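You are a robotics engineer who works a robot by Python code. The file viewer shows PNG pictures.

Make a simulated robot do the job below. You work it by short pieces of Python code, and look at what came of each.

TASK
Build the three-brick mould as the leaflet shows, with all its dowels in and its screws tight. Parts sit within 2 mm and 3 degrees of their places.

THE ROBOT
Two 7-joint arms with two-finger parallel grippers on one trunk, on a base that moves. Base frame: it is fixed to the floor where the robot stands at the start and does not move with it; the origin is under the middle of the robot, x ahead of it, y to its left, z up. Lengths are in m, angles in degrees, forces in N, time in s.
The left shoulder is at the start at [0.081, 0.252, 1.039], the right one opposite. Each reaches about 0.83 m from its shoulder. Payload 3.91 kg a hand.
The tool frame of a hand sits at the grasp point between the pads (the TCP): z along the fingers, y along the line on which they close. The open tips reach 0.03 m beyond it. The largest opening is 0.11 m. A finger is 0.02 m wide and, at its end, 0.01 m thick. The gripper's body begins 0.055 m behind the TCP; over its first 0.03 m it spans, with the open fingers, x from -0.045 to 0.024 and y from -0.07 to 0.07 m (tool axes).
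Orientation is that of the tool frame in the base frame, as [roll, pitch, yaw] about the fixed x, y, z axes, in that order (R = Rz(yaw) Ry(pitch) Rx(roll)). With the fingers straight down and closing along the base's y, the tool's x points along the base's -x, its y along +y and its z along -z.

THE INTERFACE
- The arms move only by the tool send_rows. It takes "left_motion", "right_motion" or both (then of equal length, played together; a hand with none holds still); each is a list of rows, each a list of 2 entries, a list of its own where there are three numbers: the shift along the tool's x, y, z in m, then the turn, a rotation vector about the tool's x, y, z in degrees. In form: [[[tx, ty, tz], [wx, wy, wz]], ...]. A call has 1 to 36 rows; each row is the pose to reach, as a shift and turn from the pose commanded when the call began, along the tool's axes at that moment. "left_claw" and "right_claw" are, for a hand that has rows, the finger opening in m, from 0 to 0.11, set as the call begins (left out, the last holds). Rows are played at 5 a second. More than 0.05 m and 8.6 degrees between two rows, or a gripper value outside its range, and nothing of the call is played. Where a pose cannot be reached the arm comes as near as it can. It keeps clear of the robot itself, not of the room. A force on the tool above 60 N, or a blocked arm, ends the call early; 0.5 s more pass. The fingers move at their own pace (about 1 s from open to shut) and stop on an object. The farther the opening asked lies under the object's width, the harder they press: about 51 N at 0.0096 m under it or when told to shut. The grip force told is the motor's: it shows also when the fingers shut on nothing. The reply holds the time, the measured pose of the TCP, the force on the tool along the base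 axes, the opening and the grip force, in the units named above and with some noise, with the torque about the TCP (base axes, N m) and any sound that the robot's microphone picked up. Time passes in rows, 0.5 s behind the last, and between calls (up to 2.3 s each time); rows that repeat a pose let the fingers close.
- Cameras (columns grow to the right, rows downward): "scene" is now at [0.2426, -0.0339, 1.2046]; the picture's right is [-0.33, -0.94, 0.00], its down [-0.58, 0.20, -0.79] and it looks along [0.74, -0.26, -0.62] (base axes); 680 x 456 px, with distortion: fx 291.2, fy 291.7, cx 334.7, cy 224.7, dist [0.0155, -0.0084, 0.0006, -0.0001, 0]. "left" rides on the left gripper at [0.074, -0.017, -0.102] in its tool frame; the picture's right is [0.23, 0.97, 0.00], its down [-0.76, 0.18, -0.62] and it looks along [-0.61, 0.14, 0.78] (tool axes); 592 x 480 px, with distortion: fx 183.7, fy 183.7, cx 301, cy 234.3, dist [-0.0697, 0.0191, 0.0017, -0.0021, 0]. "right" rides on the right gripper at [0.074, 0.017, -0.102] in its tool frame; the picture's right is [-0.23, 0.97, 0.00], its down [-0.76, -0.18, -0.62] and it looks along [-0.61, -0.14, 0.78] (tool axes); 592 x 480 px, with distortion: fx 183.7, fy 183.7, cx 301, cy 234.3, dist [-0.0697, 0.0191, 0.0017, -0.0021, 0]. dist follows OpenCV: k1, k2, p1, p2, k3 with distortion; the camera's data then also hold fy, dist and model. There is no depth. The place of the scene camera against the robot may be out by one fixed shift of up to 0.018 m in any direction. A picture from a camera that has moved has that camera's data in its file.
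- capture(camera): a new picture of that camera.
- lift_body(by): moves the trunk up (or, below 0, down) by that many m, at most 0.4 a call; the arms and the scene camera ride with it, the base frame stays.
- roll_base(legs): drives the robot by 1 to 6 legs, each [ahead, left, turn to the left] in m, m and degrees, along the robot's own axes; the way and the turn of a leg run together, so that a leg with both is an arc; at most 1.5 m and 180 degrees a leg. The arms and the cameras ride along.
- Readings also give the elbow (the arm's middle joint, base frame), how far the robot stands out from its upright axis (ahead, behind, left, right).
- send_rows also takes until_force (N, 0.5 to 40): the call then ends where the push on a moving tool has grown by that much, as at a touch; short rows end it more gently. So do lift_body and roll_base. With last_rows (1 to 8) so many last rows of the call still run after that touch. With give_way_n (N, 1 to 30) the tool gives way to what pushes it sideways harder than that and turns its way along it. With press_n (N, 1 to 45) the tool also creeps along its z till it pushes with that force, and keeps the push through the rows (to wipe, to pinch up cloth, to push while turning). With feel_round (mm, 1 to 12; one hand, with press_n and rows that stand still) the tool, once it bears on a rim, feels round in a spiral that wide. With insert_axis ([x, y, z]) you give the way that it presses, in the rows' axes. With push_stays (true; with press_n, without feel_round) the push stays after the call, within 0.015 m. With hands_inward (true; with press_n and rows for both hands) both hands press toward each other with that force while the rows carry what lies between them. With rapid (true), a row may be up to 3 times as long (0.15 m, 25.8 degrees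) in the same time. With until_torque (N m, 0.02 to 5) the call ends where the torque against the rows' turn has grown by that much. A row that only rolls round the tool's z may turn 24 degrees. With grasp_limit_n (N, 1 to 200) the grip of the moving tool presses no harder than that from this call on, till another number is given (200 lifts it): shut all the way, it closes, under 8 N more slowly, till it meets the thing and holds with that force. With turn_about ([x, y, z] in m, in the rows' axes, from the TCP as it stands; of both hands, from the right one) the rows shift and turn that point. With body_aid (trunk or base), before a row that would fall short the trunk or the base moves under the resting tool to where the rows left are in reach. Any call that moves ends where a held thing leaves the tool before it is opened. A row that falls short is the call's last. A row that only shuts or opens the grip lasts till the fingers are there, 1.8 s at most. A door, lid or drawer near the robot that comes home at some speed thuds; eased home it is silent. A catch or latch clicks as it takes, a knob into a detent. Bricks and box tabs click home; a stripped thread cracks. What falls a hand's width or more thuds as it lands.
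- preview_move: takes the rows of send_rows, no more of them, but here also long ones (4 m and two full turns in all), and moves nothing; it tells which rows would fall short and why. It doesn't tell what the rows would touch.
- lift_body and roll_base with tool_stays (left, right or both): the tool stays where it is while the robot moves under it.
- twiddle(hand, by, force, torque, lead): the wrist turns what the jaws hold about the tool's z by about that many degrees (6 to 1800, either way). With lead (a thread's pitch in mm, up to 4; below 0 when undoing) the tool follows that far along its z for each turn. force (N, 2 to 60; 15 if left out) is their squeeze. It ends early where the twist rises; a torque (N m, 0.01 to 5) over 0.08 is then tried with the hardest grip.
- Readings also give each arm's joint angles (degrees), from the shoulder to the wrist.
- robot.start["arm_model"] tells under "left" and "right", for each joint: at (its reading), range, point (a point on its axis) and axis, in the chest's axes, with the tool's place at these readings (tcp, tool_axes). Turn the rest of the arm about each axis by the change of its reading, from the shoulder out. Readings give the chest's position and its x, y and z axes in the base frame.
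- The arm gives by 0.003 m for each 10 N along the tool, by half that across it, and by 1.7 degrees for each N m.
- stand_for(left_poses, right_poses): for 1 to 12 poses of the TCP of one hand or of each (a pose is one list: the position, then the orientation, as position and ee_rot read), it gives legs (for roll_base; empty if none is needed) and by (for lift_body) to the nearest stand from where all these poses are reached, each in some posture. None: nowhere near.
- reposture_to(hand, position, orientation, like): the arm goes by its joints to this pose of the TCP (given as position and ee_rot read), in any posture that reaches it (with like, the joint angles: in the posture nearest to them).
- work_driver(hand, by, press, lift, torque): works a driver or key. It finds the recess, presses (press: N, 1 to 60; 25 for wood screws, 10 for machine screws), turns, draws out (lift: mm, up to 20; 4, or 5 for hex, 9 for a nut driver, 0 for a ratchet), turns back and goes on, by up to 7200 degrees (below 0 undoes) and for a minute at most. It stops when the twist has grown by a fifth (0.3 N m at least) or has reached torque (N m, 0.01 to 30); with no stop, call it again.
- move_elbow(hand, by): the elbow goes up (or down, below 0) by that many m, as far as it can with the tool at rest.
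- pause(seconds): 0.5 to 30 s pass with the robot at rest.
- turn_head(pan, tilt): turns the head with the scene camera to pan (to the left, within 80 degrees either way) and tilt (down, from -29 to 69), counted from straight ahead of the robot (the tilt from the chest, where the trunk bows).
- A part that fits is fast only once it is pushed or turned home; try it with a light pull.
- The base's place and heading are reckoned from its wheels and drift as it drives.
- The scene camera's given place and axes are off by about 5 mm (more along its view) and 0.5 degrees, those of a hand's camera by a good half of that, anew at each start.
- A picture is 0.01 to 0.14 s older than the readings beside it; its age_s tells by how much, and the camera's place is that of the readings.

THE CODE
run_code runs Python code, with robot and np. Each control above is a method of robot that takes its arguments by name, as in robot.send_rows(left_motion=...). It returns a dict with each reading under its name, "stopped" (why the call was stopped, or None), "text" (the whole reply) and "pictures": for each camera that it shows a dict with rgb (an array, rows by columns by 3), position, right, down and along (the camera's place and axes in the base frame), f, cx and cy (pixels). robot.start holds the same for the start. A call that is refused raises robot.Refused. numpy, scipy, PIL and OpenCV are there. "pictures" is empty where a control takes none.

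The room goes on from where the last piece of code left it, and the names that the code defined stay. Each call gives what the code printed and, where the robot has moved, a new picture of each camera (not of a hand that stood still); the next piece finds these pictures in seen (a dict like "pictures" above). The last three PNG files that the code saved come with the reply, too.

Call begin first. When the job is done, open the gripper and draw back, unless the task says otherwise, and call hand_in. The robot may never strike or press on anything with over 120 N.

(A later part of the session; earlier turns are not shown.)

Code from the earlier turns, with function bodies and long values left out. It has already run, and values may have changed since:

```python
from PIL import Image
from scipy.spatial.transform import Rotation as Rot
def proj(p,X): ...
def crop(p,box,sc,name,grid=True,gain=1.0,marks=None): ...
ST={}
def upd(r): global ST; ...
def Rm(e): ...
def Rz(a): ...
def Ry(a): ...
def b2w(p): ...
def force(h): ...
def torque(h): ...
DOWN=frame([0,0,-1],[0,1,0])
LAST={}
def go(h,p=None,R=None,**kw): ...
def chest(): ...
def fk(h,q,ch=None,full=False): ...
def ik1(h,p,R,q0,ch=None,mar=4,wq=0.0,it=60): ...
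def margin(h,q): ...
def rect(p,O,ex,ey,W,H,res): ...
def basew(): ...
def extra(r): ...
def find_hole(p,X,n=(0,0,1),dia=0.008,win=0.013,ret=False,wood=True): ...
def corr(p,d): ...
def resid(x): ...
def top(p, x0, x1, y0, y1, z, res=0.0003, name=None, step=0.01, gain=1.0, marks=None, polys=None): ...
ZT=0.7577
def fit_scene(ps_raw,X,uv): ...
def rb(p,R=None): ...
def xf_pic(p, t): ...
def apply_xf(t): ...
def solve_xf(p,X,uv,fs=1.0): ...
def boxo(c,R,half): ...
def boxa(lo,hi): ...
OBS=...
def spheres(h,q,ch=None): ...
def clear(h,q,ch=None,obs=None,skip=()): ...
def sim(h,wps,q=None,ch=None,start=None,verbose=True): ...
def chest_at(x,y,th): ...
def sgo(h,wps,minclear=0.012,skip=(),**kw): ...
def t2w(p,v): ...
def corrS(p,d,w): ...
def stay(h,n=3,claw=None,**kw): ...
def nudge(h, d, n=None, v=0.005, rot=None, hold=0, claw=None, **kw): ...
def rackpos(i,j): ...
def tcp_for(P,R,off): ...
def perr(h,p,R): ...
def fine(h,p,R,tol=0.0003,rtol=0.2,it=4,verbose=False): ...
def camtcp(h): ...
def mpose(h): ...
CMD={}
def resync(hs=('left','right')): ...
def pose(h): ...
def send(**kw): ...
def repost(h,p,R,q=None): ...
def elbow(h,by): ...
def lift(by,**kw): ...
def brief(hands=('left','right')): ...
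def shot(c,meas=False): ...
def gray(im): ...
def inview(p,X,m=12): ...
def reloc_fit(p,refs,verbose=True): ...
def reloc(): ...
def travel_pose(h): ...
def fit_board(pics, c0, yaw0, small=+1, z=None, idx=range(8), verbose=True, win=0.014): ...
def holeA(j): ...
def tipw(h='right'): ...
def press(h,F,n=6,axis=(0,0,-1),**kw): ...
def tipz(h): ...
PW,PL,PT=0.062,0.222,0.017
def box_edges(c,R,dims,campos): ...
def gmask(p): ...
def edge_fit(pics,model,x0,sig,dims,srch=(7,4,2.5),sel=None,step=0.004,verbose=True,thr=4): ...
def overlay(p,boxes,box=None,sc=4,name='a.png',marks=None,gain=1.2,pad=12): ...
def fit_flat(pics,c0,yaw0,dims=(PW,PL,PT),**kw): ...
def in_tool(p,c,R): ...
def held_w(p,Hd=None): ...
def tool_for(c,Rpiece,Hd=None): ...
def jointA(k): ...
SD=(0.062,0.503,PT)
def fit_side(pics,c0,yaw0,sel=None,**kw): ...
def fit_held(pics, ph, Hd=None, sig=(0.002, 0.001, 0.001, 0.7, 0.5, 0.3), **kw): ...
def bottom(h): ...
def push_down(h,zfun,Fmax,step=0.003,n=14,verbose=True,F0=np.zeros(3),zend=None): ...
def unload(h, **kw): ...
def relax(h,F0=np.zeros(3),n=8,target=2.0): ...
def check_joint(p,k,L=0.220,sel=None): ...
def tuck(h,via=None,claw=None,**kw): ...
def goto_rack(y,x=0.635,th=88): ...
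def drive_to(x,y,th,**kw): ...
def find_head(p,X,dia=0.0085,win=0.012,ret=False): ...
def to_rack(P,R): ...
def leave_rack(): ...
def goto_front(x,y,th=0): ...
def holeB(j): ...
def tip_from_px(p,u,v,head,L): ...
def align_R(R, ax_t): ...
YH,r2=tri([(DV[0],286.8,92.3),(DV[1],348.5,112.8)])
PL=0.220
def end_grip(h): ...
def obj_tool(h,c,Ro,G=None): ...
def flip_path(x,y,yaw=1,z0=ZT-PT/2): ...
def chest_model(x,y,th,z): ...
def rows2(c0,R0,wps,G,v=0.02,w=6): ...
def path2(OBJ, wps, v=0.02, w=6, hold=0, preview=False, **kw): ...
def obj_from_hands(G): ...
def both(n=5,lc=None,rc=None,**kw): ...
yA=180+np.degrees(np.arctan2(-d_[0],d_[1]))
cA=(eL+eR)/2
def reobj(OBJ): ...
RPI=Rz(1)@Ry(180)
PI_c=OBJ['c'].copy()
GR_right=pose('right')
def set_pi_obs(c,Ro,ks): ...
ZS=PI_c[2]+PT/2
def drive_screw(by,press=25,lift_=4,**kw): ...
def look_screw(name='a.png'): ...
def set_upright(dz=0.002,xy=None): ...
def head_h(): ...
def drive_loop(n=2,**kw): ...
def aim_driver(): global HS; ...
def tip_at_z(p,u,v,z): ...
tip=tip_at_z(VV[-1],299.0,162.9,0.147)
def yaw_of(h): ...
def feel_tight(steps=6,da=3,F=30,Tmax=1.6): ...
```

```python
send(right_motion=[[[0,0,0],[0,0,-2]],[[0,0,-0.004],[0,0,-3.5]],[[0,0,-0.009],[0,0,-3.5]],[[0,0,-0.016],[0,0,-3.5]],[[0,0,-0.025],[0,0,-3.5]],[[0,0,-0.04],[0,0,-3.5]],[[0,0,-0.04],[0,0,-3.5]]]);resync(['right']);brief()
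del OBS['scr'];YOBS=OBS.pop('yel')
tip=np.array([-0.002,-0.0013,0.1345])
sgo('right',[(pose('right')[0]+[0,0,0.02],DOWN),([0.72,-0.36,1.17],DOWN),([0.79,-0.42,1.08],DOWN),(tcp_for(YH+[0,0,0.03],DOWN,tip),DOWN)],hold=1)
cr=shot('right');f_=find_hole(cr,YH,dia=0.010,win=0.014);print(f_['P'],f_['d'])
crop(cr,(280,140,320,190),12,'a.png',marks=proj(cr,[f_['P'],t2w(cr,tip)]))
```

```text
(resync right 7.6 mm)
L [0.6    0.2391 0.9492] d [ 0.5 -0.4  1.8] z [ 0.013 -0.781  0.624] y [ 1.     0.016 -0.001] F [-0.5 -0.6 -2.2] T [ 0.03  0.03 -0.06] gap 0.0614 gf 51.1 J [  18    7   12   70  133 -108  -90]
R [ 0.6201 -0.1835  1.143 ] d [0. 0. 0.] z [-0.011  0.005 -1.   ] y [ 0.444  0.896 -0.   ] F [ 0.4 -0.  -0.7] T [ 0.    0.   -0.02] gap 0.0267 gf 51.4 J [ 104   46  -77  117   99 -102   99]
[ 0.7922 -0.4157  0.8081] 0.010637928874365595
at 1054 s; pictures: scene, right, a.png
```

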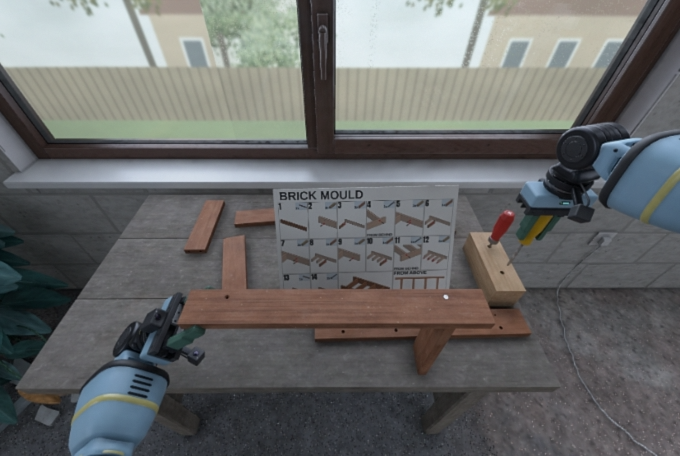

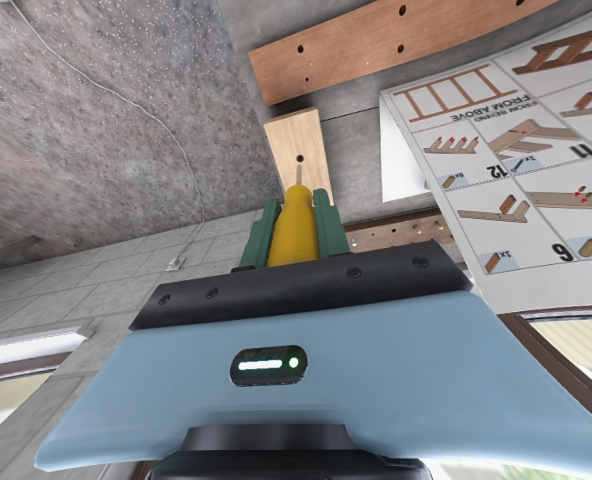

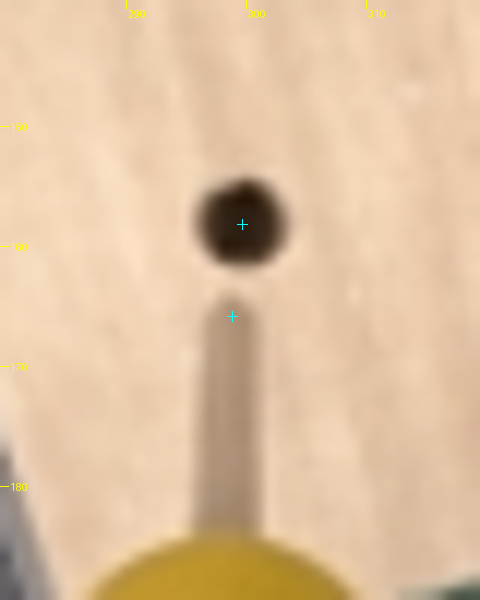

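```python
def return_driver(tipL):
    global tip
    go('right',tcp_for(YHf+[0,0,0.006],DOWN,tip),DOWN,v=0.01,hold=1)
    nudge('right',[0,0,-0.075],n=25,until_force=4);d=(tipw()-YHf)[2];print('depth',d*1000,force('right'))
    if d>-0.05: raise RuntimeError('driver not home')
    stay('right',5,claw=0.05);nudge('right',[0,0,0.11],v=0.012);OBS['yel']=YOBS
tip=tip_at_z(cr,298.8,164.3,0.1345);print(tip);YHf=f_['P']
return_driver(0.1345);brief()
```

```text
[-0.     -0.001   0.1345]
  >> stopped in row 5 (right hand): the force on the tool changed by as much as was asked; the commanded pose now lies on the row's line, as far along as the tool got
depth -0.976927801767058 [-0.5973 -0.6657 -0.3   ]
Traceback (most recent call last):
  File "code106", line 9, in <module>
    return_driver(0.1345);brief()
    ~~~~~~~~~~~~~^^^^^^^^
  File "code106", line 6, in return_driver
    if d>-0.05: raise RuntimeError('driver not home')
                ^^^^^^^^^^^^^^^^^^^^^^^^^^^^^^^^^^^^^
RuntimeError: driver not home
at 1056 s; pictures: scene, right
```

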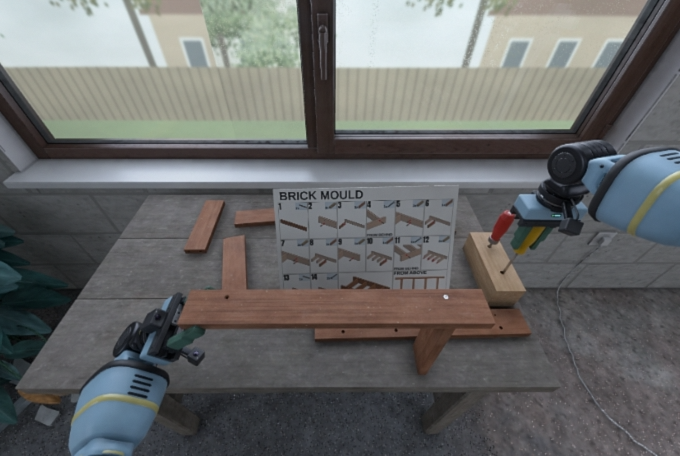

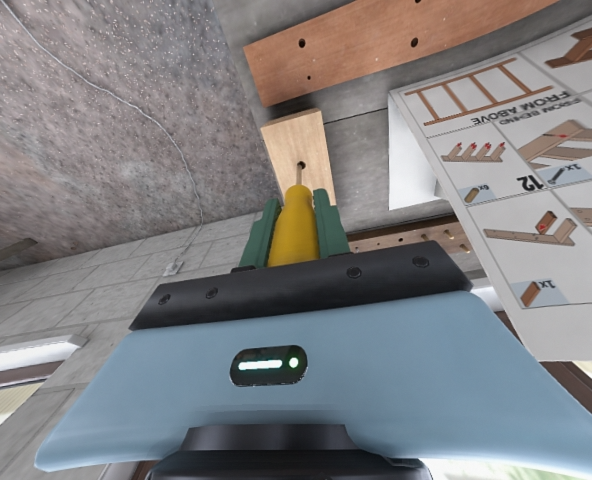

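```python
def send(**kw):
    r=upd(robot.send_rows(**kw));LAST['r']=r;extra(r)
    special=any(k in kw for k in('press_n','give_way_n','feel_round','turn_about','body_aid'))
    for h in('left','right'):
        if h+'_motion' not in kw: continue
        if r['stopped'] or special or 'out of reach' in r['text']: resync([h]);continue
        t,w=kw[h+'_motion'][-1];p,R=CMD[h];p2=p+R@np.array(t);R2=R@Rot.from_rotvec(np.radians(w)).as_matrix()
        pm,Rm_=np.array(ST[h+'_position']),Rm(ST[h+'_ee_rot']);free=np.linalg.norm(ST[h+'_force'])<6
        if free:
            if np.linalg.norm(ST[h+'_torque'])<0.2:R2=Rm_
            e=np.linalg.norm(pm-p2)
            if e>0.004: print('  (resync %s %.1f mm)'%(h,1000*e));p2=pm
            elif np.linalg.norm(t)>0.03 or np.linalg.norm(w)>10: p2=p2+0.4*(pm-p2)
        CMD[h]=(p2,R2)
    return r
def servo_tip(X,finder,height,R=None,tol=0.0006,it=4,h='right'):
    R=DOWN if R is None else R;go(h,tcp_for(X+[0,0,height],R,tip),R,v=0.012,hold=1);log=[]
    for i in range(it):
        c=shot(h);f=finder(c,X)
        if f is None or np.linalg.norm(f['P']-X)>0.008: raise RuntimeError('target not found %s'%f)
        e=(f['P']-t2w(c,tip))*[1,1,0];log.append(np.round(e[:2]*1000,1).tolist());X=f['P']
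        if np.linalg.norm(e)<tol:break
        nudge(h,e*0.8,n=1,hold=1)
    print('servo',log);return X,c
def return_driver():
    X,c=servo_tip(YH,lambda c,X:find_hole(c,X,dia=0.010,win=0.014,wood=False),0.02,tol=0.001)
    nudge('right',[0,0,-0.09],n=30,until_force=4);d=(tipw()-X)[2];print('depth',d*1000,force('right'))
    if d>-0.05: raise RuntimeError('driver not home')
    stay('right',5,claw=0.05);nudge('right',[0,0,0.11],v=0.012);OBS['yel']=YOBS
nudge('right',[0,0,0.012],v=0.006)
return_driver();brief()
```

```text
Traceback (most recent call last):
  File "code107", line 32, in <module>
    return_driver();brief()
    ~~~~~~~~~~~~~^^
  File "code107", line 27, in return_driver
    X,c=servo_tip(YH,lambda c,X:find_hole(c,X,dia=0.010,win=0.014,wood=False),0.02,tol=0.001)
        ~~~~~~~~~^^^^^^^^^^^^^^^^^^^^^^^^^^^^^^^^^^^^^^^^^^^^^^^^^^^^^^^^^^^^^^^^^^^^^^^^^^^^
  File "code107", line 21, in servo_tip
    if f is None or np.linalg.norm(f['P']-X)>0.008: raise RuntimeError('target not found %s'%f)
                                                    ^^^^^^^^^^^^^^^^^^^^^^^^^^^^^^^^^^^^^^^^^^^
RuntimeError: target not found None
at 1058 s; pictures: scene, right
```

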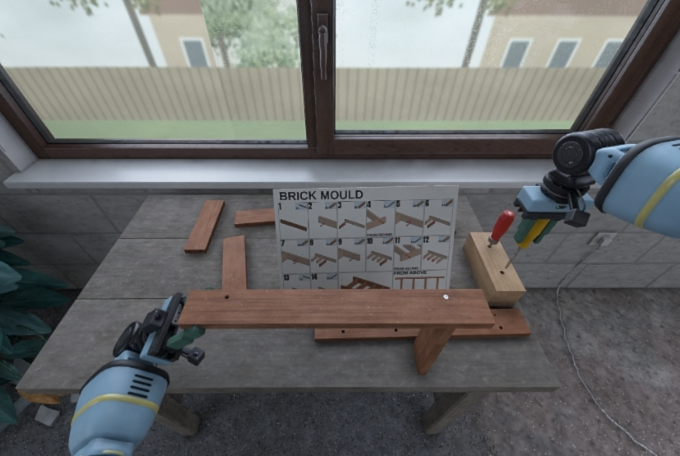

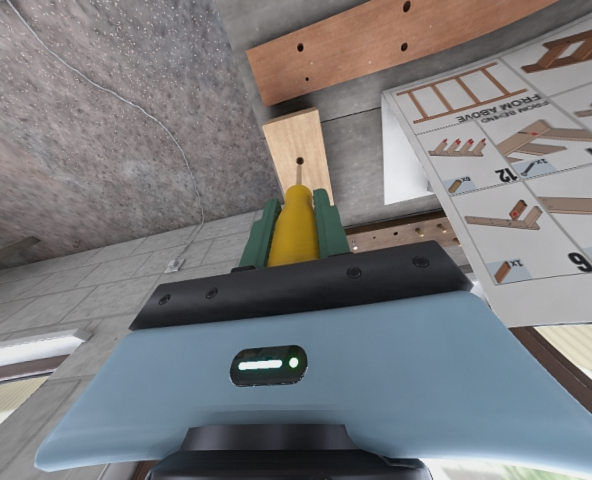

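```python
def return_driver():
    X,c=servo_tip(YH,lambda c,X:find_hole(c,X,dia=0.010,win=0.014,wood=False),0.032,tol=0.001)
    nudge('right',[0,0,-0.102],n=34,until_force=4);d=(tipw()-X)[2];print('depth',d*1000,force('right'))
    if d>-0.05: raise RuntimeError('driver not home')
    stay('right',5,claw=0.05);nudge('right',[0,0,0.11],v=0.012);OBS['yel']=YOBS
return_driver();brief()
```

```text
servo [[1.1, 0.0], [0.2, -0.2]]
  >> stopped in row 33 (right hand): the force on the tool changed by as much as was asked; the commanded pose now lies on the row's line, as far along as the tool got
depth -60.581944309729295 [-0.7049  0.1518 -0.8   ]
L [0.6003 0.2405 0.9472] d [ 0.8  1.  -0.2] z [ 0.012 -0.78   0.625] y [ 1.     0.014 -0.001] F [-0.3 -0.1 -1. ] T [-0.01  0.01 -0.02] gap 0.0614 gf 51.3 J [  18    7   12   70  133 -108  -91]
R [ 0.7918 -0.4146  0.9906] d [-1.3 -0.2 -0.8] z [ 0.     0.002 -1.   ] y [0.005 1.    0.002] F [0.8 0.4 0.6] T [ 0.   -0.03 -0.01] gap 0.0497 gf 0.2 J [ 87  49 -78  66  81 -88  17]
at 1070 s; pictures: scene, right
```

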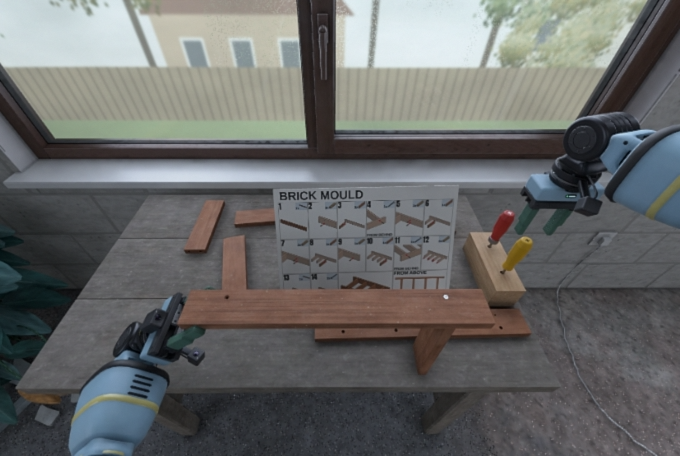

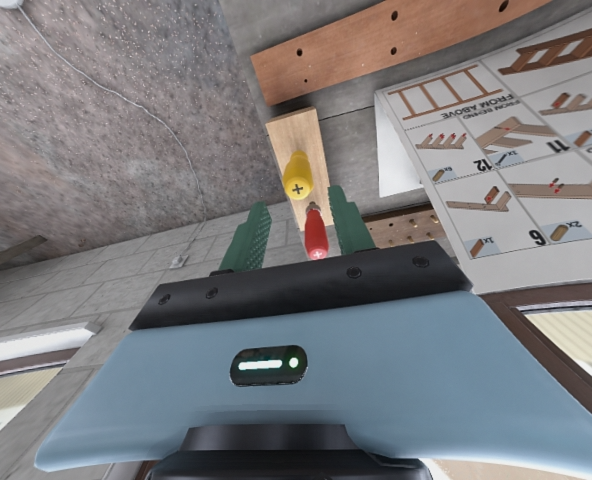

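```python
def approach_pi(h,G_,back=0.075,ymid=None):
    sg=1 if h=='left' else -1;p,R=G_
    sgo(h,[([p[0],p[1]+sg*0.1,1.05],Rz(-90*sg)@Ry(-30)@DOWN)],claw=0.09)
    ez=b2w(ST[h+'_elbow'])[2];elbow(h,1.05-ez)
    sgo(h,[([p[0],p[1]+sg*0.1,0.99],Rz(-90*sg)@Ry(-85)@DOWN)])
    ez=b2w(ST[h+'_elbow'])[2];elbow(h,0.93-ez)
    sgo(h,[(p+[0,sg*back,0.005],R)],hold=1);brief(h);print(b2w(ST[h+'_elbow']))
sgo('right',[([0.72,-0.42,1.05],Rz(40)@Ry(-10)@DOWN)])
approach_pi('right',GR_right)
cr=shot('right');overlay(cr,[(PI_c,RPI,SD),(OBS['P_0'][0],RPI,(PW,PT,PL))],box=(180,60,420,280),sc=3)
```

```text
>> right hand out of reach, approached as far as the arm can: row 1
R [ 0.6049 -0.314   0.9537] d [-1.1 -0.1  0. ] z [-0.014  0.786  0.618] y [-1.    -0.021  0.004] F [0.6 0.2 0.2] T [-0.01 -0.    0.02] gap 0.0895 gf 0.0 J [  21   20   10   60  144 -114  -90]
[ 0.3376 -0.3642  0.9424]
at 1081 s; pictures: scene, right, a.png
```

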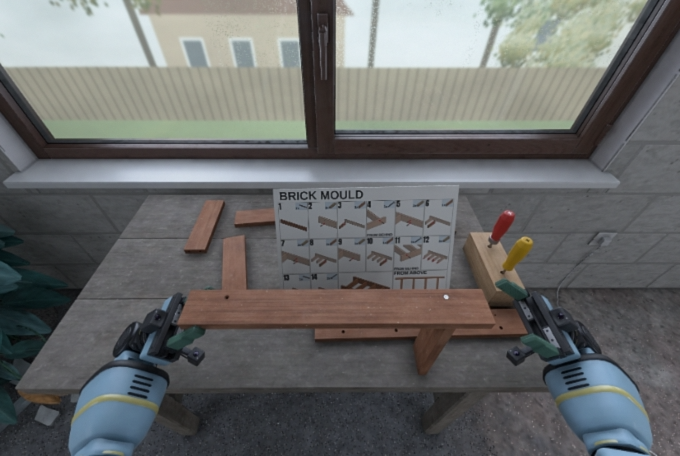

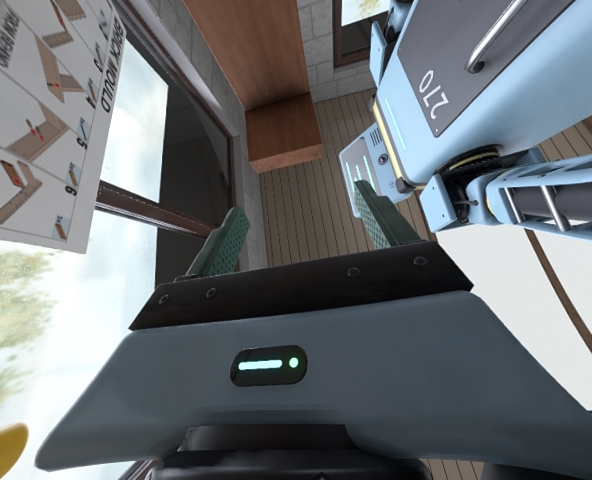

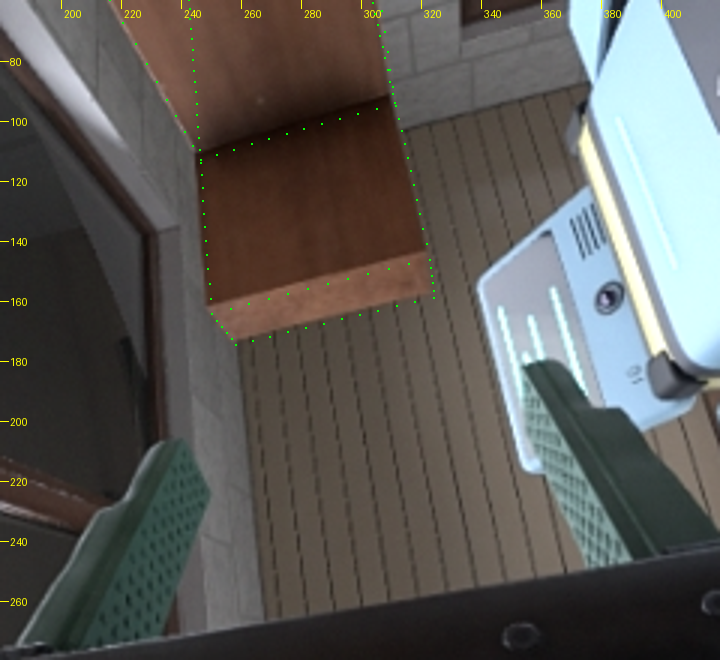

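```python
go('right',GR_right[0]+[0.001,0,-0.0005],GR_right[1],v=0.008,until_force=6);stay('right',6,claw=0.04);brief()
for k in list(OBS):
    if k.startswith('P_'):del OBS[k]
OBJ=dict(c=PI_c.copy(),R=RPI,G={h:(RPI.T@(pose(h)[0]-PI_c),RPI.T@pose(h)[1]) for h in('left','right')})
path2(OBJ,[([0.603,0.0,1.0],RPI)],v=0.008,hold=2);brief()
goto_front(0.25,0.33);reobj(OBJ);print(OBJ['c'])
FP=flip_path(0.617,0.331,1.0)
path2(OBJ,[FP[-2]],v=0.01)
r=path2(OBJ,FP[1:-2][::-1],v=0.05,w=8,preview=True)
if 'every row' in r['text']:
    path2(OBJ,FP[1:-2][::-1],v=0.02,w=5,hold=2);brief()
```

```text
L [0.6003 0.2404 0.9472] d [ 0.8  0.9 -0.2] z [ 0.012 -0.78   0.625] y [ 1.     0.014 -0.001] F [ 0.3 -0.2 -1.9] T [-0.03  0.01  0.04] gap 0.0614 gf 51.4 J [  18    7   13   70  133 -108  -91]
R [ 0.6067 -0.2379  0.9483] d [-0.6  0.6 -0.1] z [-0.014  0.783  0.622] y [-1.    -0.022  0.005] F [-0.3  0.4  0.4] T [ 0.21 -0.02 -0.01] gap 0.0614 gf 51.0 J [  19   13    7   67  139 -108  -93]
L [0.6007 0.2387 0.9802] d [ 0.8 -0.3  0.3] z [ 0.014 -0.78   0.625] y [ 1.     0.016 -0.002] F [-0.7  2.7 -2.5] T [ 0.04 -0.   -0.03] gap 0.0614 gf 51.4 J [  16    7   13   78  134 -104  -85]
R [ 0.608  -0.2394  0.9819] d [ 0.5 -0.3  0.8] z [-0.014  0.783  0.622] y [-1.    -0.022  0.005] F [-0.6 -2.6 -3.3] T [0.24 0.01 0.01] gap 0.0614 gf 50.9 J [  17   14    8   75  141 -103  -88]
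reloc shift [2.  4.5] rot -0.32 inl 16 / 16 med 0.12
at [ 0.255   0.3328 -0.1814]
[0.626  0.3236 0.9999]
24 every row is in reach
L [0.6125 0.571  0.8814] d [0.5 0.8 0.5] z [ 0.013 -0.791 -0.612] y [-1.    -0.019  0.003] F [ 0.1  3.1 -1.2] T [-0.09 -0.05  0.48] gap 0.0614 gf 51.4 J [ 21  55 -30 105 102 -62 105]
R [0.6223 0.0905 0.8806] d [ 0.5 -1.5  0.9] z [-0.018  0.79  -0.613] y [ 1.     0.017 -0.007] F [-1.1 -3.9 -3.5] T [-0.04  0.07 -0.05] gap 0.0614 gf 51.2 J [ 40  62 -55 101 115 -54  98]
at 1102 s; pictures: scene, right, left
```

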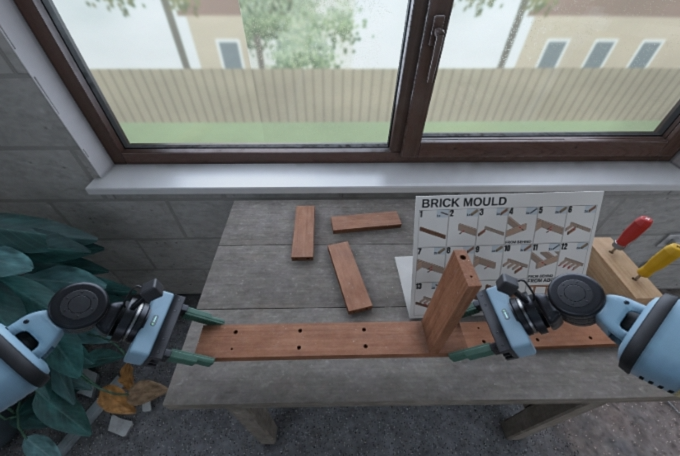

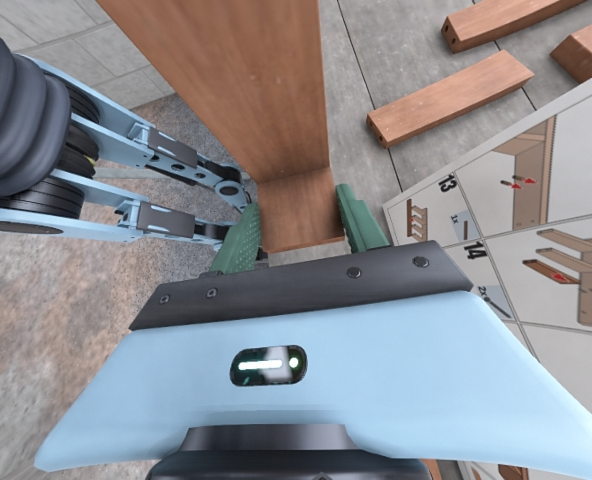

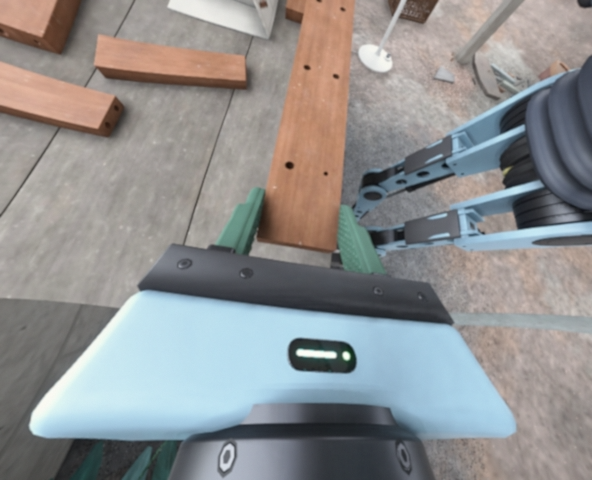

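```python
def set_down_upright(OBJ,x,y,yaw=1.0):
    path2(OBJ,[([x,y,ZT-PT/2+0.012],Rz(yaw))],v=0.015,hold=1)
    path2(OBJ,[([x,y,ZT-PT/2-0.004],Rz(yaw))],v=0.002,until_force=4);both(3);brief()
    both(5,0.085,0.078);resync()
def leave_ends():
    for h,sg in(('left',1),('right',-1)):
        p,R=pose(h);go(h,p+[0,sg*0.02,0.05],R,v=0.012)
    cl=shot('left');cr=shot('right');return cl,cr
def up_obs(ks):
    for k in list(OBS):
        if k.startswith(('P_','U_')):del OBS[k]
    OBS['U_side']=boxo(cA-[0,0,PT/2],Rz(yA),np.array(SD)/2)
    for k in ks:OBS['U_%d'%k]=boxo(jointA(k)+[0,0,PL/2+0.006],Rz(yA),[PW/2,PT/2,PL/2+0.006])
def ends_to_tuck():
    y0=cA[1]
    tuck('left',[([0.64,y0+0.30,0.88],Rz(80)@Ry(25)@DOWN),([0.68,y0+0.33,1.04],Rz(35)@Ry(-10)@DOWN)])
    tuck('right',[([0.62,y0-0.35,0.88],Rz(-80)@Ry(25)@DOWN),([0.66,y0-0.35,1.04],Rz(-30)@Ry(-10)@DOWN)],claw=0.03)
set_down_upright(OBJ,0.617,0.331)
cl,cr=leave_ends();cA,yA=fit_board([cl],[0.617,0.331],181,idx=[0,1,2,3]);up_obs([0]);ends_to_tuck();brief()
p=shot('scene');print(fit_board([p],cA,yA) if False else '')
```

```text
>> stopped in row 9 (right hand): the force on the tool changed by as much as was asked; the commanded pose now lies on the row's line, as far along as the tool got
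L [0.613  0.5697 0.7677] d [-0.2  0.2  0. ] z [ 0.012 -0.792 -0.61 ] y [-1.    -0.017  0.003] F [ 0.8  3.4 -1.9] T [-0.05 -0.05  0.32] gap 0.0614 gf 50.6 J [ 20  44 -34  86 100 -61  88]
R [0.6217 0.0912 0.7698] d [-0.6  0.2  0. ] z [-0.016  0.79  -0.613] y [ 1.     0.016 -0.006] F [-0.1 -3.9 -2.7] T [ 0.   -0.01 -0.18] gap 0.0614 gf 50.9 J [ 35  51 -57  82 116 -54  82]
board [0.6175 0.3297 0.7577] yaw 181.27 n 4 rms 0.38
L [0.7232 0.5949 1.1118] d [-1.6  2.4  1.3] z [ 0.708 -0.008 -0.706] y [ 0.003  1.    -0.009] F [-0.2  0.  -0.2] T [ 0.02 -0.02  0.01] gap 0.0852 gf 0.0 J [ 69  58 -53 132  43 -87  62]
R [0.725  0.0718 1.1094] d [0. 0. 0.] z [ 0.708 -0.    -0.706] y [-0.001  1.    -0.001] F [-0.4  0.5 -0.5] T [ 0.02 -0.02  0.01] gap 0.0296 gf 0.1 J [ 57  50 -37 131  38 -94  53]
at 1121 s; pictures: scene, right, left
```

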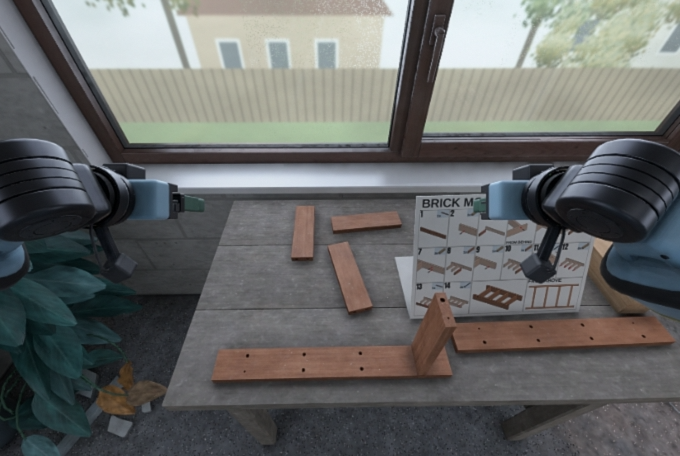

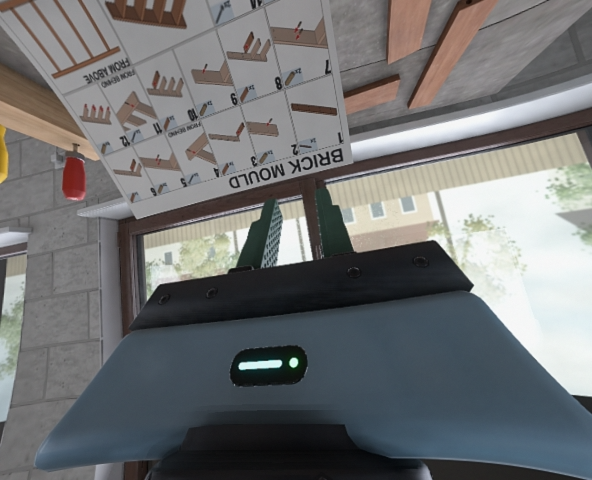

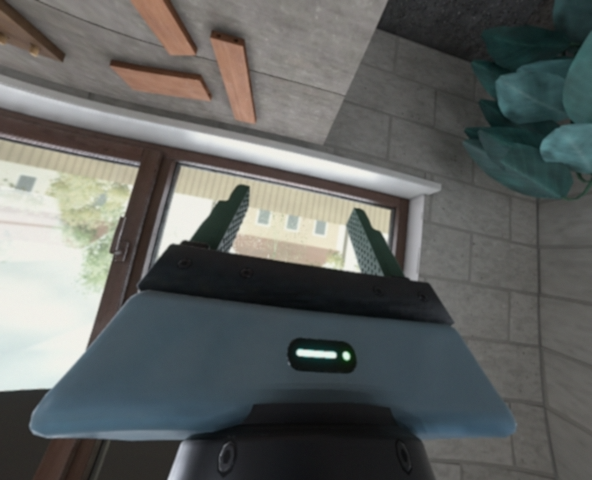

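```python
def holeAk(k,far): return jointA(k)+Rz(yA-180)@[0.016 if far else -0.016,0,0]
tipD=np.array([0.006,-0.001,0.0446])
for k,by_ in((1,0.36),(2,0.40),(3,0.40),(3,0.36)):
    up_obs(range(k));ch=chest_model(0.25,by_,0,1.25)
    for yw in(0,-30):
      for q0 in([40,30,-60,115,25,-90,68],[80,30,-100,110,50,-70,80]):
        R_=Rz(yw)@Ry(-15)@DOWN;q,e=ik1('right',tcp_for(holeAk(k,False),R_,tipD),R_,q0,ch)
        print(k,by_,yw,np.round(q),round(e,4),clear('right',q,ch,skip=('table','U_side')),np.round(fk('right',q,ch,True)[2][3],2))
up_obs([0])
```

```text
1 0.36 0 [ 38.  26. -66. 110.  21. -91.  68.] 0.0 (0.027, 'U_0', 'fore') [ 0.42 -0.01  0.97]
1 0.36 0 [  71.   28. -106.  110.   38.  -75.   96.] 0.0 (0.003, 'U_0', 'fore') [ 0.53 -0.02  1.09]
1 0.36 -30 [  34.   19.  -61.  107.   14. -101.   91.] 0.0 (0.042, 'U_0', 'fore') [0.41 0.03 0.95]
1 0.36 -30 [ 67.  24. -99. 107.  40. -86. 121.] 0.0 (-0.001, 'U_0', 'fore') [ 0.53 -0.    1.06]
2 0.4 0 [ 40.  12. -70. 101.  18. -94.  71.] 0.0 (0.021, 'U_1', 'fore') [0.44 0.1  0.96]
2 0.4 0 [  70.   14. -104.  101.   40.  -79.   99.] 0.0 (-0.007, 'U_1', 'fore') [0.55 0.1  1.07]
2 0.4 -30 [  36.    6.  -64.   96.   10. -103.   94.] 0.0 (0.034, 'U_1', 'fore') [0.42 0.14 0.95]
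2 0.4 -30 [ 66.  10. -98.  96.  41. -89. 123.] 0.0 (-0.01, 'U_1', 'fore') [0.54 0.12 1.05]
3 0.4 0 [ 43.  -8. -74.  80.  14. -93.  74.] 0.0 (0.017, 'U_2', 'fore') [0.45 0.22 0.98]
3 0.4 0 [  68.   -7. -103.   80.   44.  -80.   97.] 0.0 (-0.007, 'U_2', 'fore') [0.54 0.22 1.06]
3 0.4 -30 [ 40. -15. -67.  73.   7. -99.  97.] 0.0001 (0.029, 'U_2', 'fore') [0.43 0.26 0.98]
3 0.4 -30 [ 64. -11. -97.  73.  42. -88. 121.] 0.0001 (-0.005, 'U_2', 'fore') [0.52 0.24 1.05]
3 0.36 0 [ 44. -15. -74.  71.  14. -90.  74.] 0.0001 (0.017, 'U_2', 'fore') [0.45 0.22 0.99]
3 0.36 0 [  67.  -14. -102.   71.   45.  -78.   95.] 0.0 (-0.002, 'U_2', 'fore') [0.53 0.22 1.07]
3 0.36 -30 [ 58. -19. -90.  62.  34. -90. 114.] 0.0004 (0.005, 'U_2', 'fore') [0.49 0.24 1.04]
3 0.36 -30 [ 58. -19. -90.  62.  34. -90. 114.] 0.0004 (0.005, 'U_2', 'fore') [0.49 0.24 1.04]
at 1121 s; pictures: none, as the robot has not moved
```

```python
EMPTY=[(0,0),(-1,0)]
RR=Rz(90)@Ry(-20)@DOWN;GD=np.array([0,-0.001,0.024])
def rack_offset(c,near):
    d=[];w=[]
    for (i,j) in EMPTY:
        X=rackpos(i,j)
        if np.linalg.norm(X-near)>0.11 or not inview(c,X):continue
        f=find_hole(c,X,dia=0.0095 if i>=0 else 0.006,win=0.013,wood=False)
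        if f is not None and np.linalg.norm(f['P']-X)<0.007:d.append(f['P']-X)
    if not d: raise RuntimeError('no rack hole seen')
    print('rack off',np.round(np.array(d)[:,:2]*1000,1).tolist());return np.median(d,0)
def pick_dowel(i,j):
    global tip,RG
    D=rackpos(i,j)
    to_rack(tcp_for(D+[0,0,0.06],RR,GD)+[0,-0.0,0],RR)
    c=shot('right');off=rack_offset(c,D)
    go('right',tcp_for(D+off+[0,0,0.036],RR,GD),RR,claw=0.026,hold=1,v=0.012)
    c=shot('right')
    try: off=rack_offset(c,D)
    except RuntimeError as e: print(e)
    D=D+off
    r=go('right',tcp_for(D+[0,0,0.013],RR,GD),RR,v=0.005,until_force=5)
    if r['stopped']: raise RuntimeError('touched')
    c0=shot('right');p,R=pose('right');RG=mpose('right')[1]
    stay('right',5,claw=0.0);F=force('right')
    tip=R.T@(D+[0,0,-0.0086]-p);tip[1]=-0.001
    r=nudge('right',[0,0,0.035],v=0.004,until_force=8)
    print('gap',ST['right_finger_gap'],'F',np.round(F,1),'tip',tip)
    if r['stopped'] or not 0.005<ST['right_finger_gap']<0.0085: raise RuntimeError('bad pick')
    EMPTY.append((i,j));c1=shot('right')
    Image.fromarray(np.hstack([np.array(crop(c_,(270,160,325,225),6,'a.png',gain=1.3,marks=m_)) for c_,m_ in((c0,proj(c0,[D,D+[0,0,0.018]])),(c1,proj(c1,t2w(c1,tip))))])).save('a.png')
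def fetch_dowel(i,j):
    goto_rack(min(-0.65,rackpos(i,j)[1]-0.56));pick_dowel(i,j)
fetch_dowel(0,1)
```

```text
reloc shift [1.3 6.4] rot 0.80 inl 27 / 27 med 0.19
reloc shift [0.7 0.9] rot 0.05 inl 28 / 28 med 0.13
at [ 0.6377 -0.8118 87.7681]
rack off [[0.5, 0.5], [0.3, -0.2]]
rack off [[-0.1, -0.2], [-0.4, -0.6]]
gap 0.0061 F [ 0.2 -0.1 -0.3] tip [ 0.0073 -0.001   0.0443]
at 1145 s; pictures: scene, right, left, a.png
```

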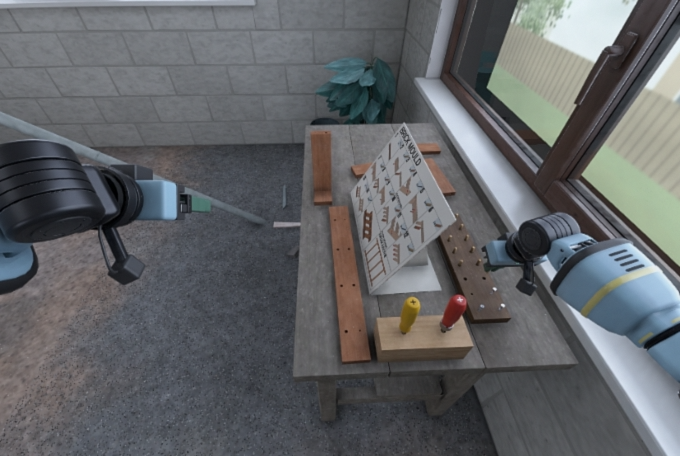

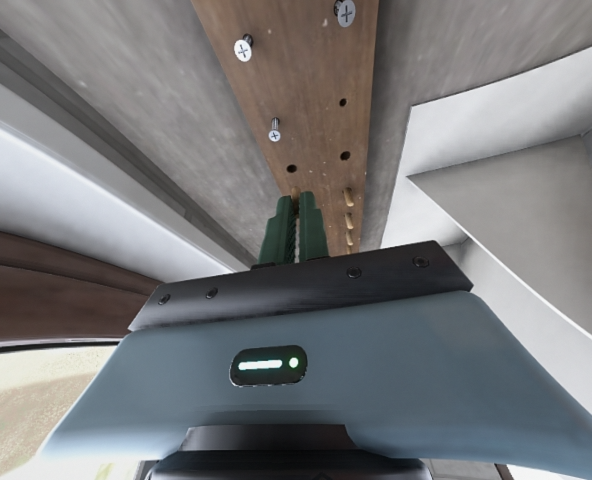

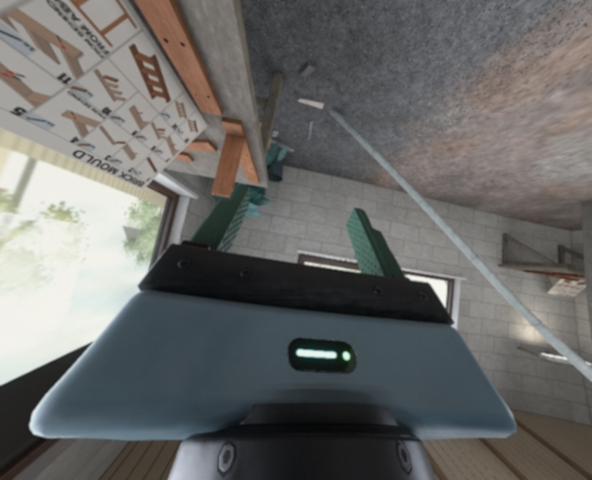

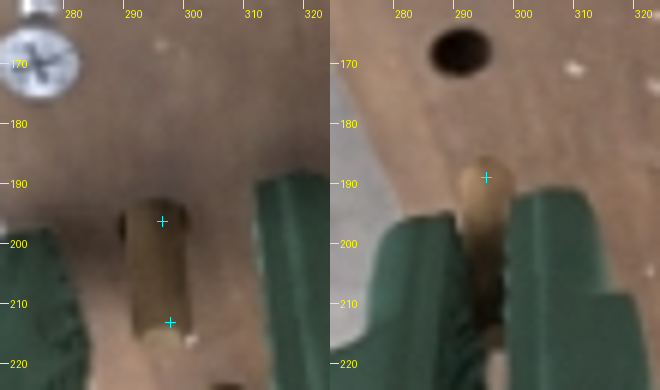

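```python
def dowel_R(yaw): 
    R=Rz(-90+yaw)@RG;return R
def descend_slot(P,R):
    sgo('right',[([P[0]-0.02,P[1]+0.01,1.09],R)])
    elbow('right',1.04-b2w(ST['right_elbow'])[2])
    for z in(0.99,0.91):
        sgo('right',[([P[0]-0.02,P[1]+0.01,z],R)],minclear=0.008);c=clear('right',ST['right_joint angles'],skip=('table','U_side'))
        if c[0]<0.025: elbow('right',-0.04)
    sgo('right',[(P,R)],minclear=0.008,hold=1)
    print('clear',clear('right',ST['right_joint angles'],skip=('table','U_side')),np.round(b2w(ST['right_elbow']),2))
leave_rack();goto_front(0.25,0.36)
H=holeAk(1,True);RI=dowel_R(-30)
descend_slot(tcp_for(H+[0,0,0.03],RI,tip),RI);brief('right')
cr=shot('right');cA,yA=fit_board([cr],cA,yA,idx=[0,1,2,3,4,5]);H=holeAk(1,True)
crop(cr,(255,140,335,220),8,'a.png',marks=proj(cr,[H,t2w(cr,tip)]))
```

```text
reloc shift [11.4 -5.5] rot -0.91 inl 15 / 15 med 0.28
at [ 0.2617  0.3627 -1.4437]
  >> right hand out of reach, approached as far as the arm can: row 1
clear (0.016, 'U_0', 'fore') [0.58 0.02 1.12]
R [0.6306 0.2742 0.8294] d [ 1.3  0.6 -1.5] z [ 0.287 -0.174 -0.942] y [ 0.504  0.864 -0.007] F [-0.4 -0.1 -0.1] T [ 0.01  0.01 -0.01] gap 0.0061 gf 50.9 J [  81   20 -111  108   46  -83  129]
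board [0.616  0.33   0.7577] yaw 181.05 n 3 rms 0.20
at 1170 s; pictures: scene, right, left, a.png
```

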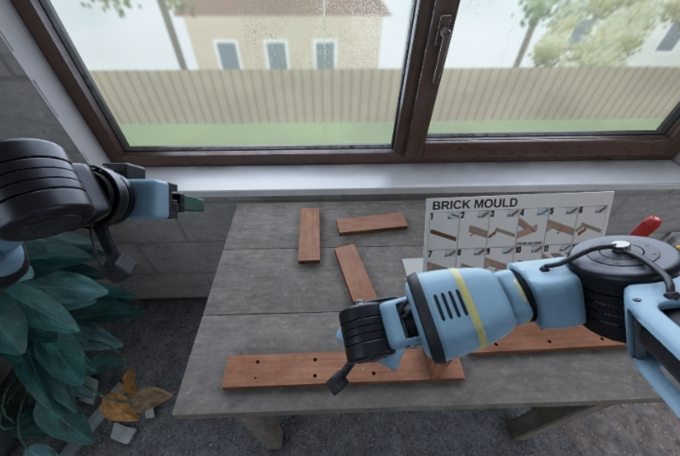

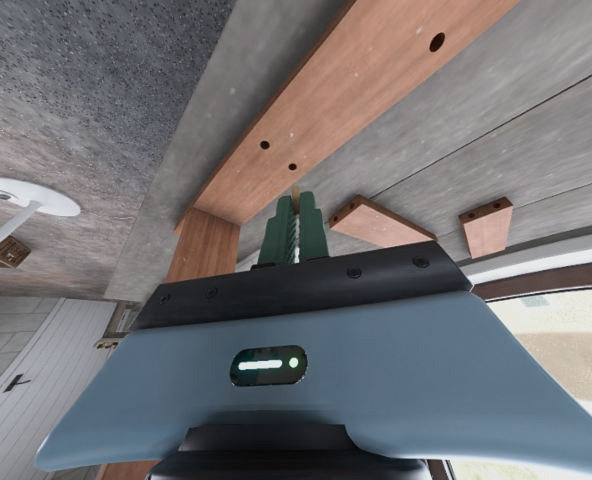

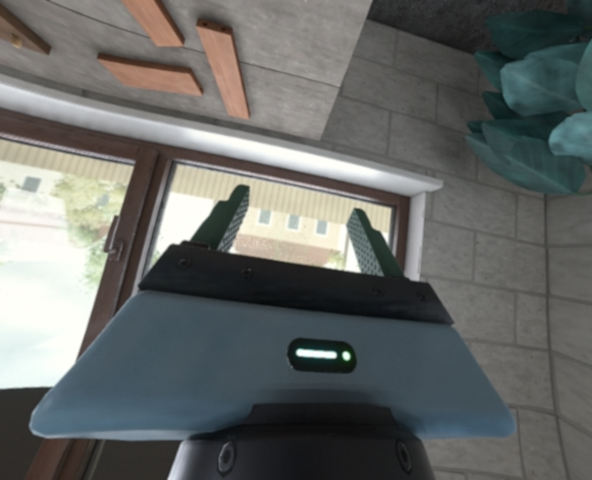

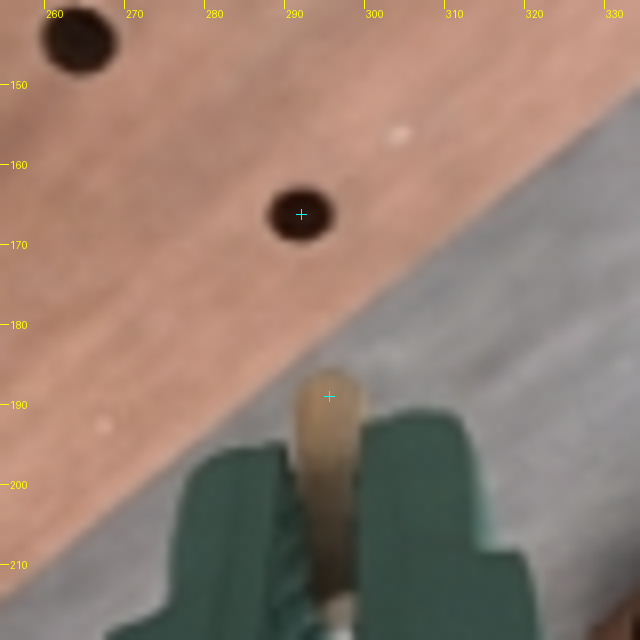

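```python
def cinfo(h='right'): print('clear',clear(h,ST[h+'_joint angles'],skip=('table','U_side','B')),np.round(b2w(ST[h+'_elbow']),2),np.round(ST[h+'_joint angles']))
nudge('right',[0,0,0.05],v=0.015);cinfo()
elbow('right',-0.08);cinfo()
elbow('right',-0.08);cinfo()
sgo('right',[(tcp_for(H+[0,0,0.03],RI,tip),RI)],v=0.01,minclear=0.008);cinfo()
```

```text
clear (0.052, 'U_0', 'fore') [0.59 0.01 1.15] [  86.   21. -108.  114.   51.  -88.  129.]
clear (0.023, 'U_0', 'fore') [0.54 0.   1.07] [  68.   24.  -88.  114.   40. -101.  116.]
clear (0.018, 'U_0', 'fore') [0.48 0.03 0.99] [  48.   20.  -67.  114.   22. -112.   98.]
clear (0.015, 'U_0', 'fore') [0.46 0.02 0.98] [  44.   20.  -70.  109.   18. -104.   98.]
at 1175 s; pictures: scene, right
```

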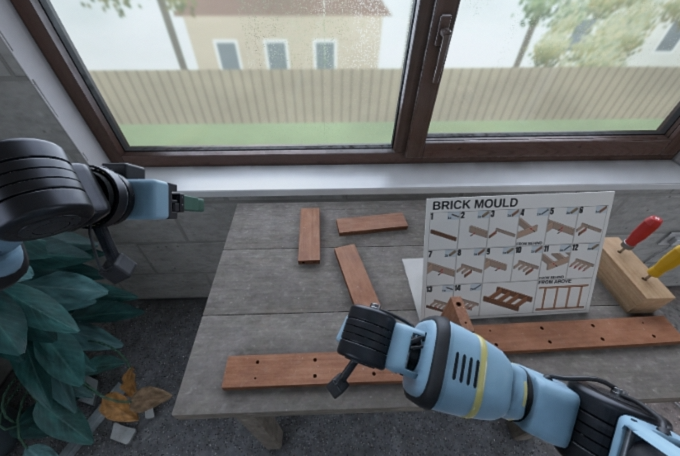

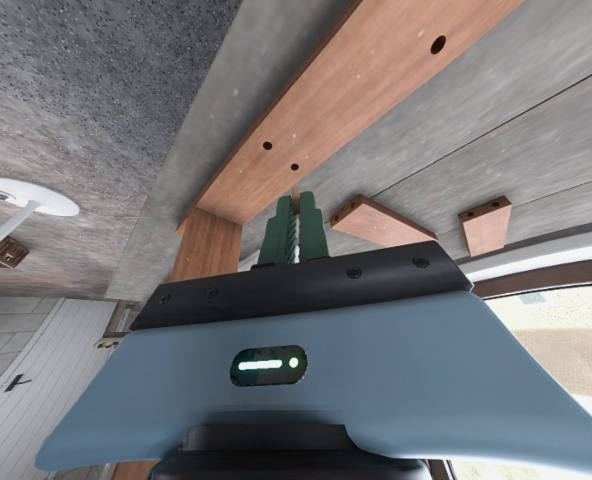

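```python
elbow('right',-0.04);cinfo()
fh8=lambda c,X:find_hole(c,X,dia=0.008,win=0.011,wood=False)
def insert_dowel(H,RI,Fmax=26,zend=None,hover=0.011):
    X,c=servo_tip(H,fh8,hover,R=RI,tol=0.0006)
    dep=lambda:(tipw()-X)[2]
    nudge('right',[0,0,-hover-0.011],n=20,until_force=4);d0=dep();print('first stop %.1f'%(d0*1000))
    if d0>-0.0022:
        press('right',6,n=10,feel_round=3);print('felt %.1f'%(dep()*1000));relax('right')
        if dep()>-0.0022: raise RuntimeError('dowel not in')
    push_down('right',dep,Fmax,step=0.004,zend=zend);relax('right')
    stay('right',4,claw=0.018);nudge('right',[0,0,0.022],v=0.008)
    return X
def seat_dowel(X,R,F=32,h='right',h0=0.03):
    T=np.array([0,-0.001 if h=='right' else 0,0.03]);hz=lambda:(mpose(h)[0]+mpose(h)[1]@T)[2]-X[2]
    go(h,tcp_for(X+[0,0,h0],R,T),R,claw=0.0,hold=4)
    nudge(h,[0,0,-0.022],n=14,until_force=4);print('touch %.1f'%(hz()*1000))
    push_down(h,hz,F,step=0.005);relax(h);nudge(h,[0,0,0.025],v=0.01)
X=insert_dowel(H,RI);cinfo()
seat_dowel(X,RI);cinfo()
stay('right',3,claw=0.04);cr=shot('right');crop(cr,(255,140,335,220),8,'a.png',marks=proj(cr,[X,X+[0,0,0.019]]))
```

```text
clear (0.044, 'U_0', 'fore') [0.4  0.05 0.94] [  31.   13.  -54.  109.    4. -107.   82.]
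servo [[0.8, 0.4], [-0.9, -0.1], [0.5, -0.1]]
  >> stopped in row 16 (right hand): the force on the tool changed by as much as was asked; the commanded pose now lies on the row's line, as far along as the tool got
first stop -5.5
[(np.float64(-5.9), 7, -1, -2), (np.float64(-6.6), 11, -2, -3), (np.float64(-9.8), 17, -2, -2), (np.float64(-10.6), 20, -1, -2), (np.float64(-11.1), 22, -1, -3), (np.float64(-12.4), 23, 1, -1), (np.float64(-12.4), 24, 1, -2)]
clear (0.046, 'U_0', 'fore') [0.39 0.06 0.93] [  29.   13.  -53.  106.    2. -104.   82.]
  >> stopped in row 8 (right hand): the force on the tool changed by as much as was asked; the commanded pose now lies on the row's line, as far along as the tool got
touch 19.8
[(np.float64(19.4), 9, -2, 1), (np.float64(19.5), 23, -3, -4), (np.float64(19.6), 29, -5, -3), (np.float64(19.7), 31, -5, -3)]
clear (0.048, 'U_0', 'fore') [0.39 0.06 0.93] [  29.   12.  -53.  109.    1. -107.   81.]
at 1204 s; pictures: scene, right, a.png
```

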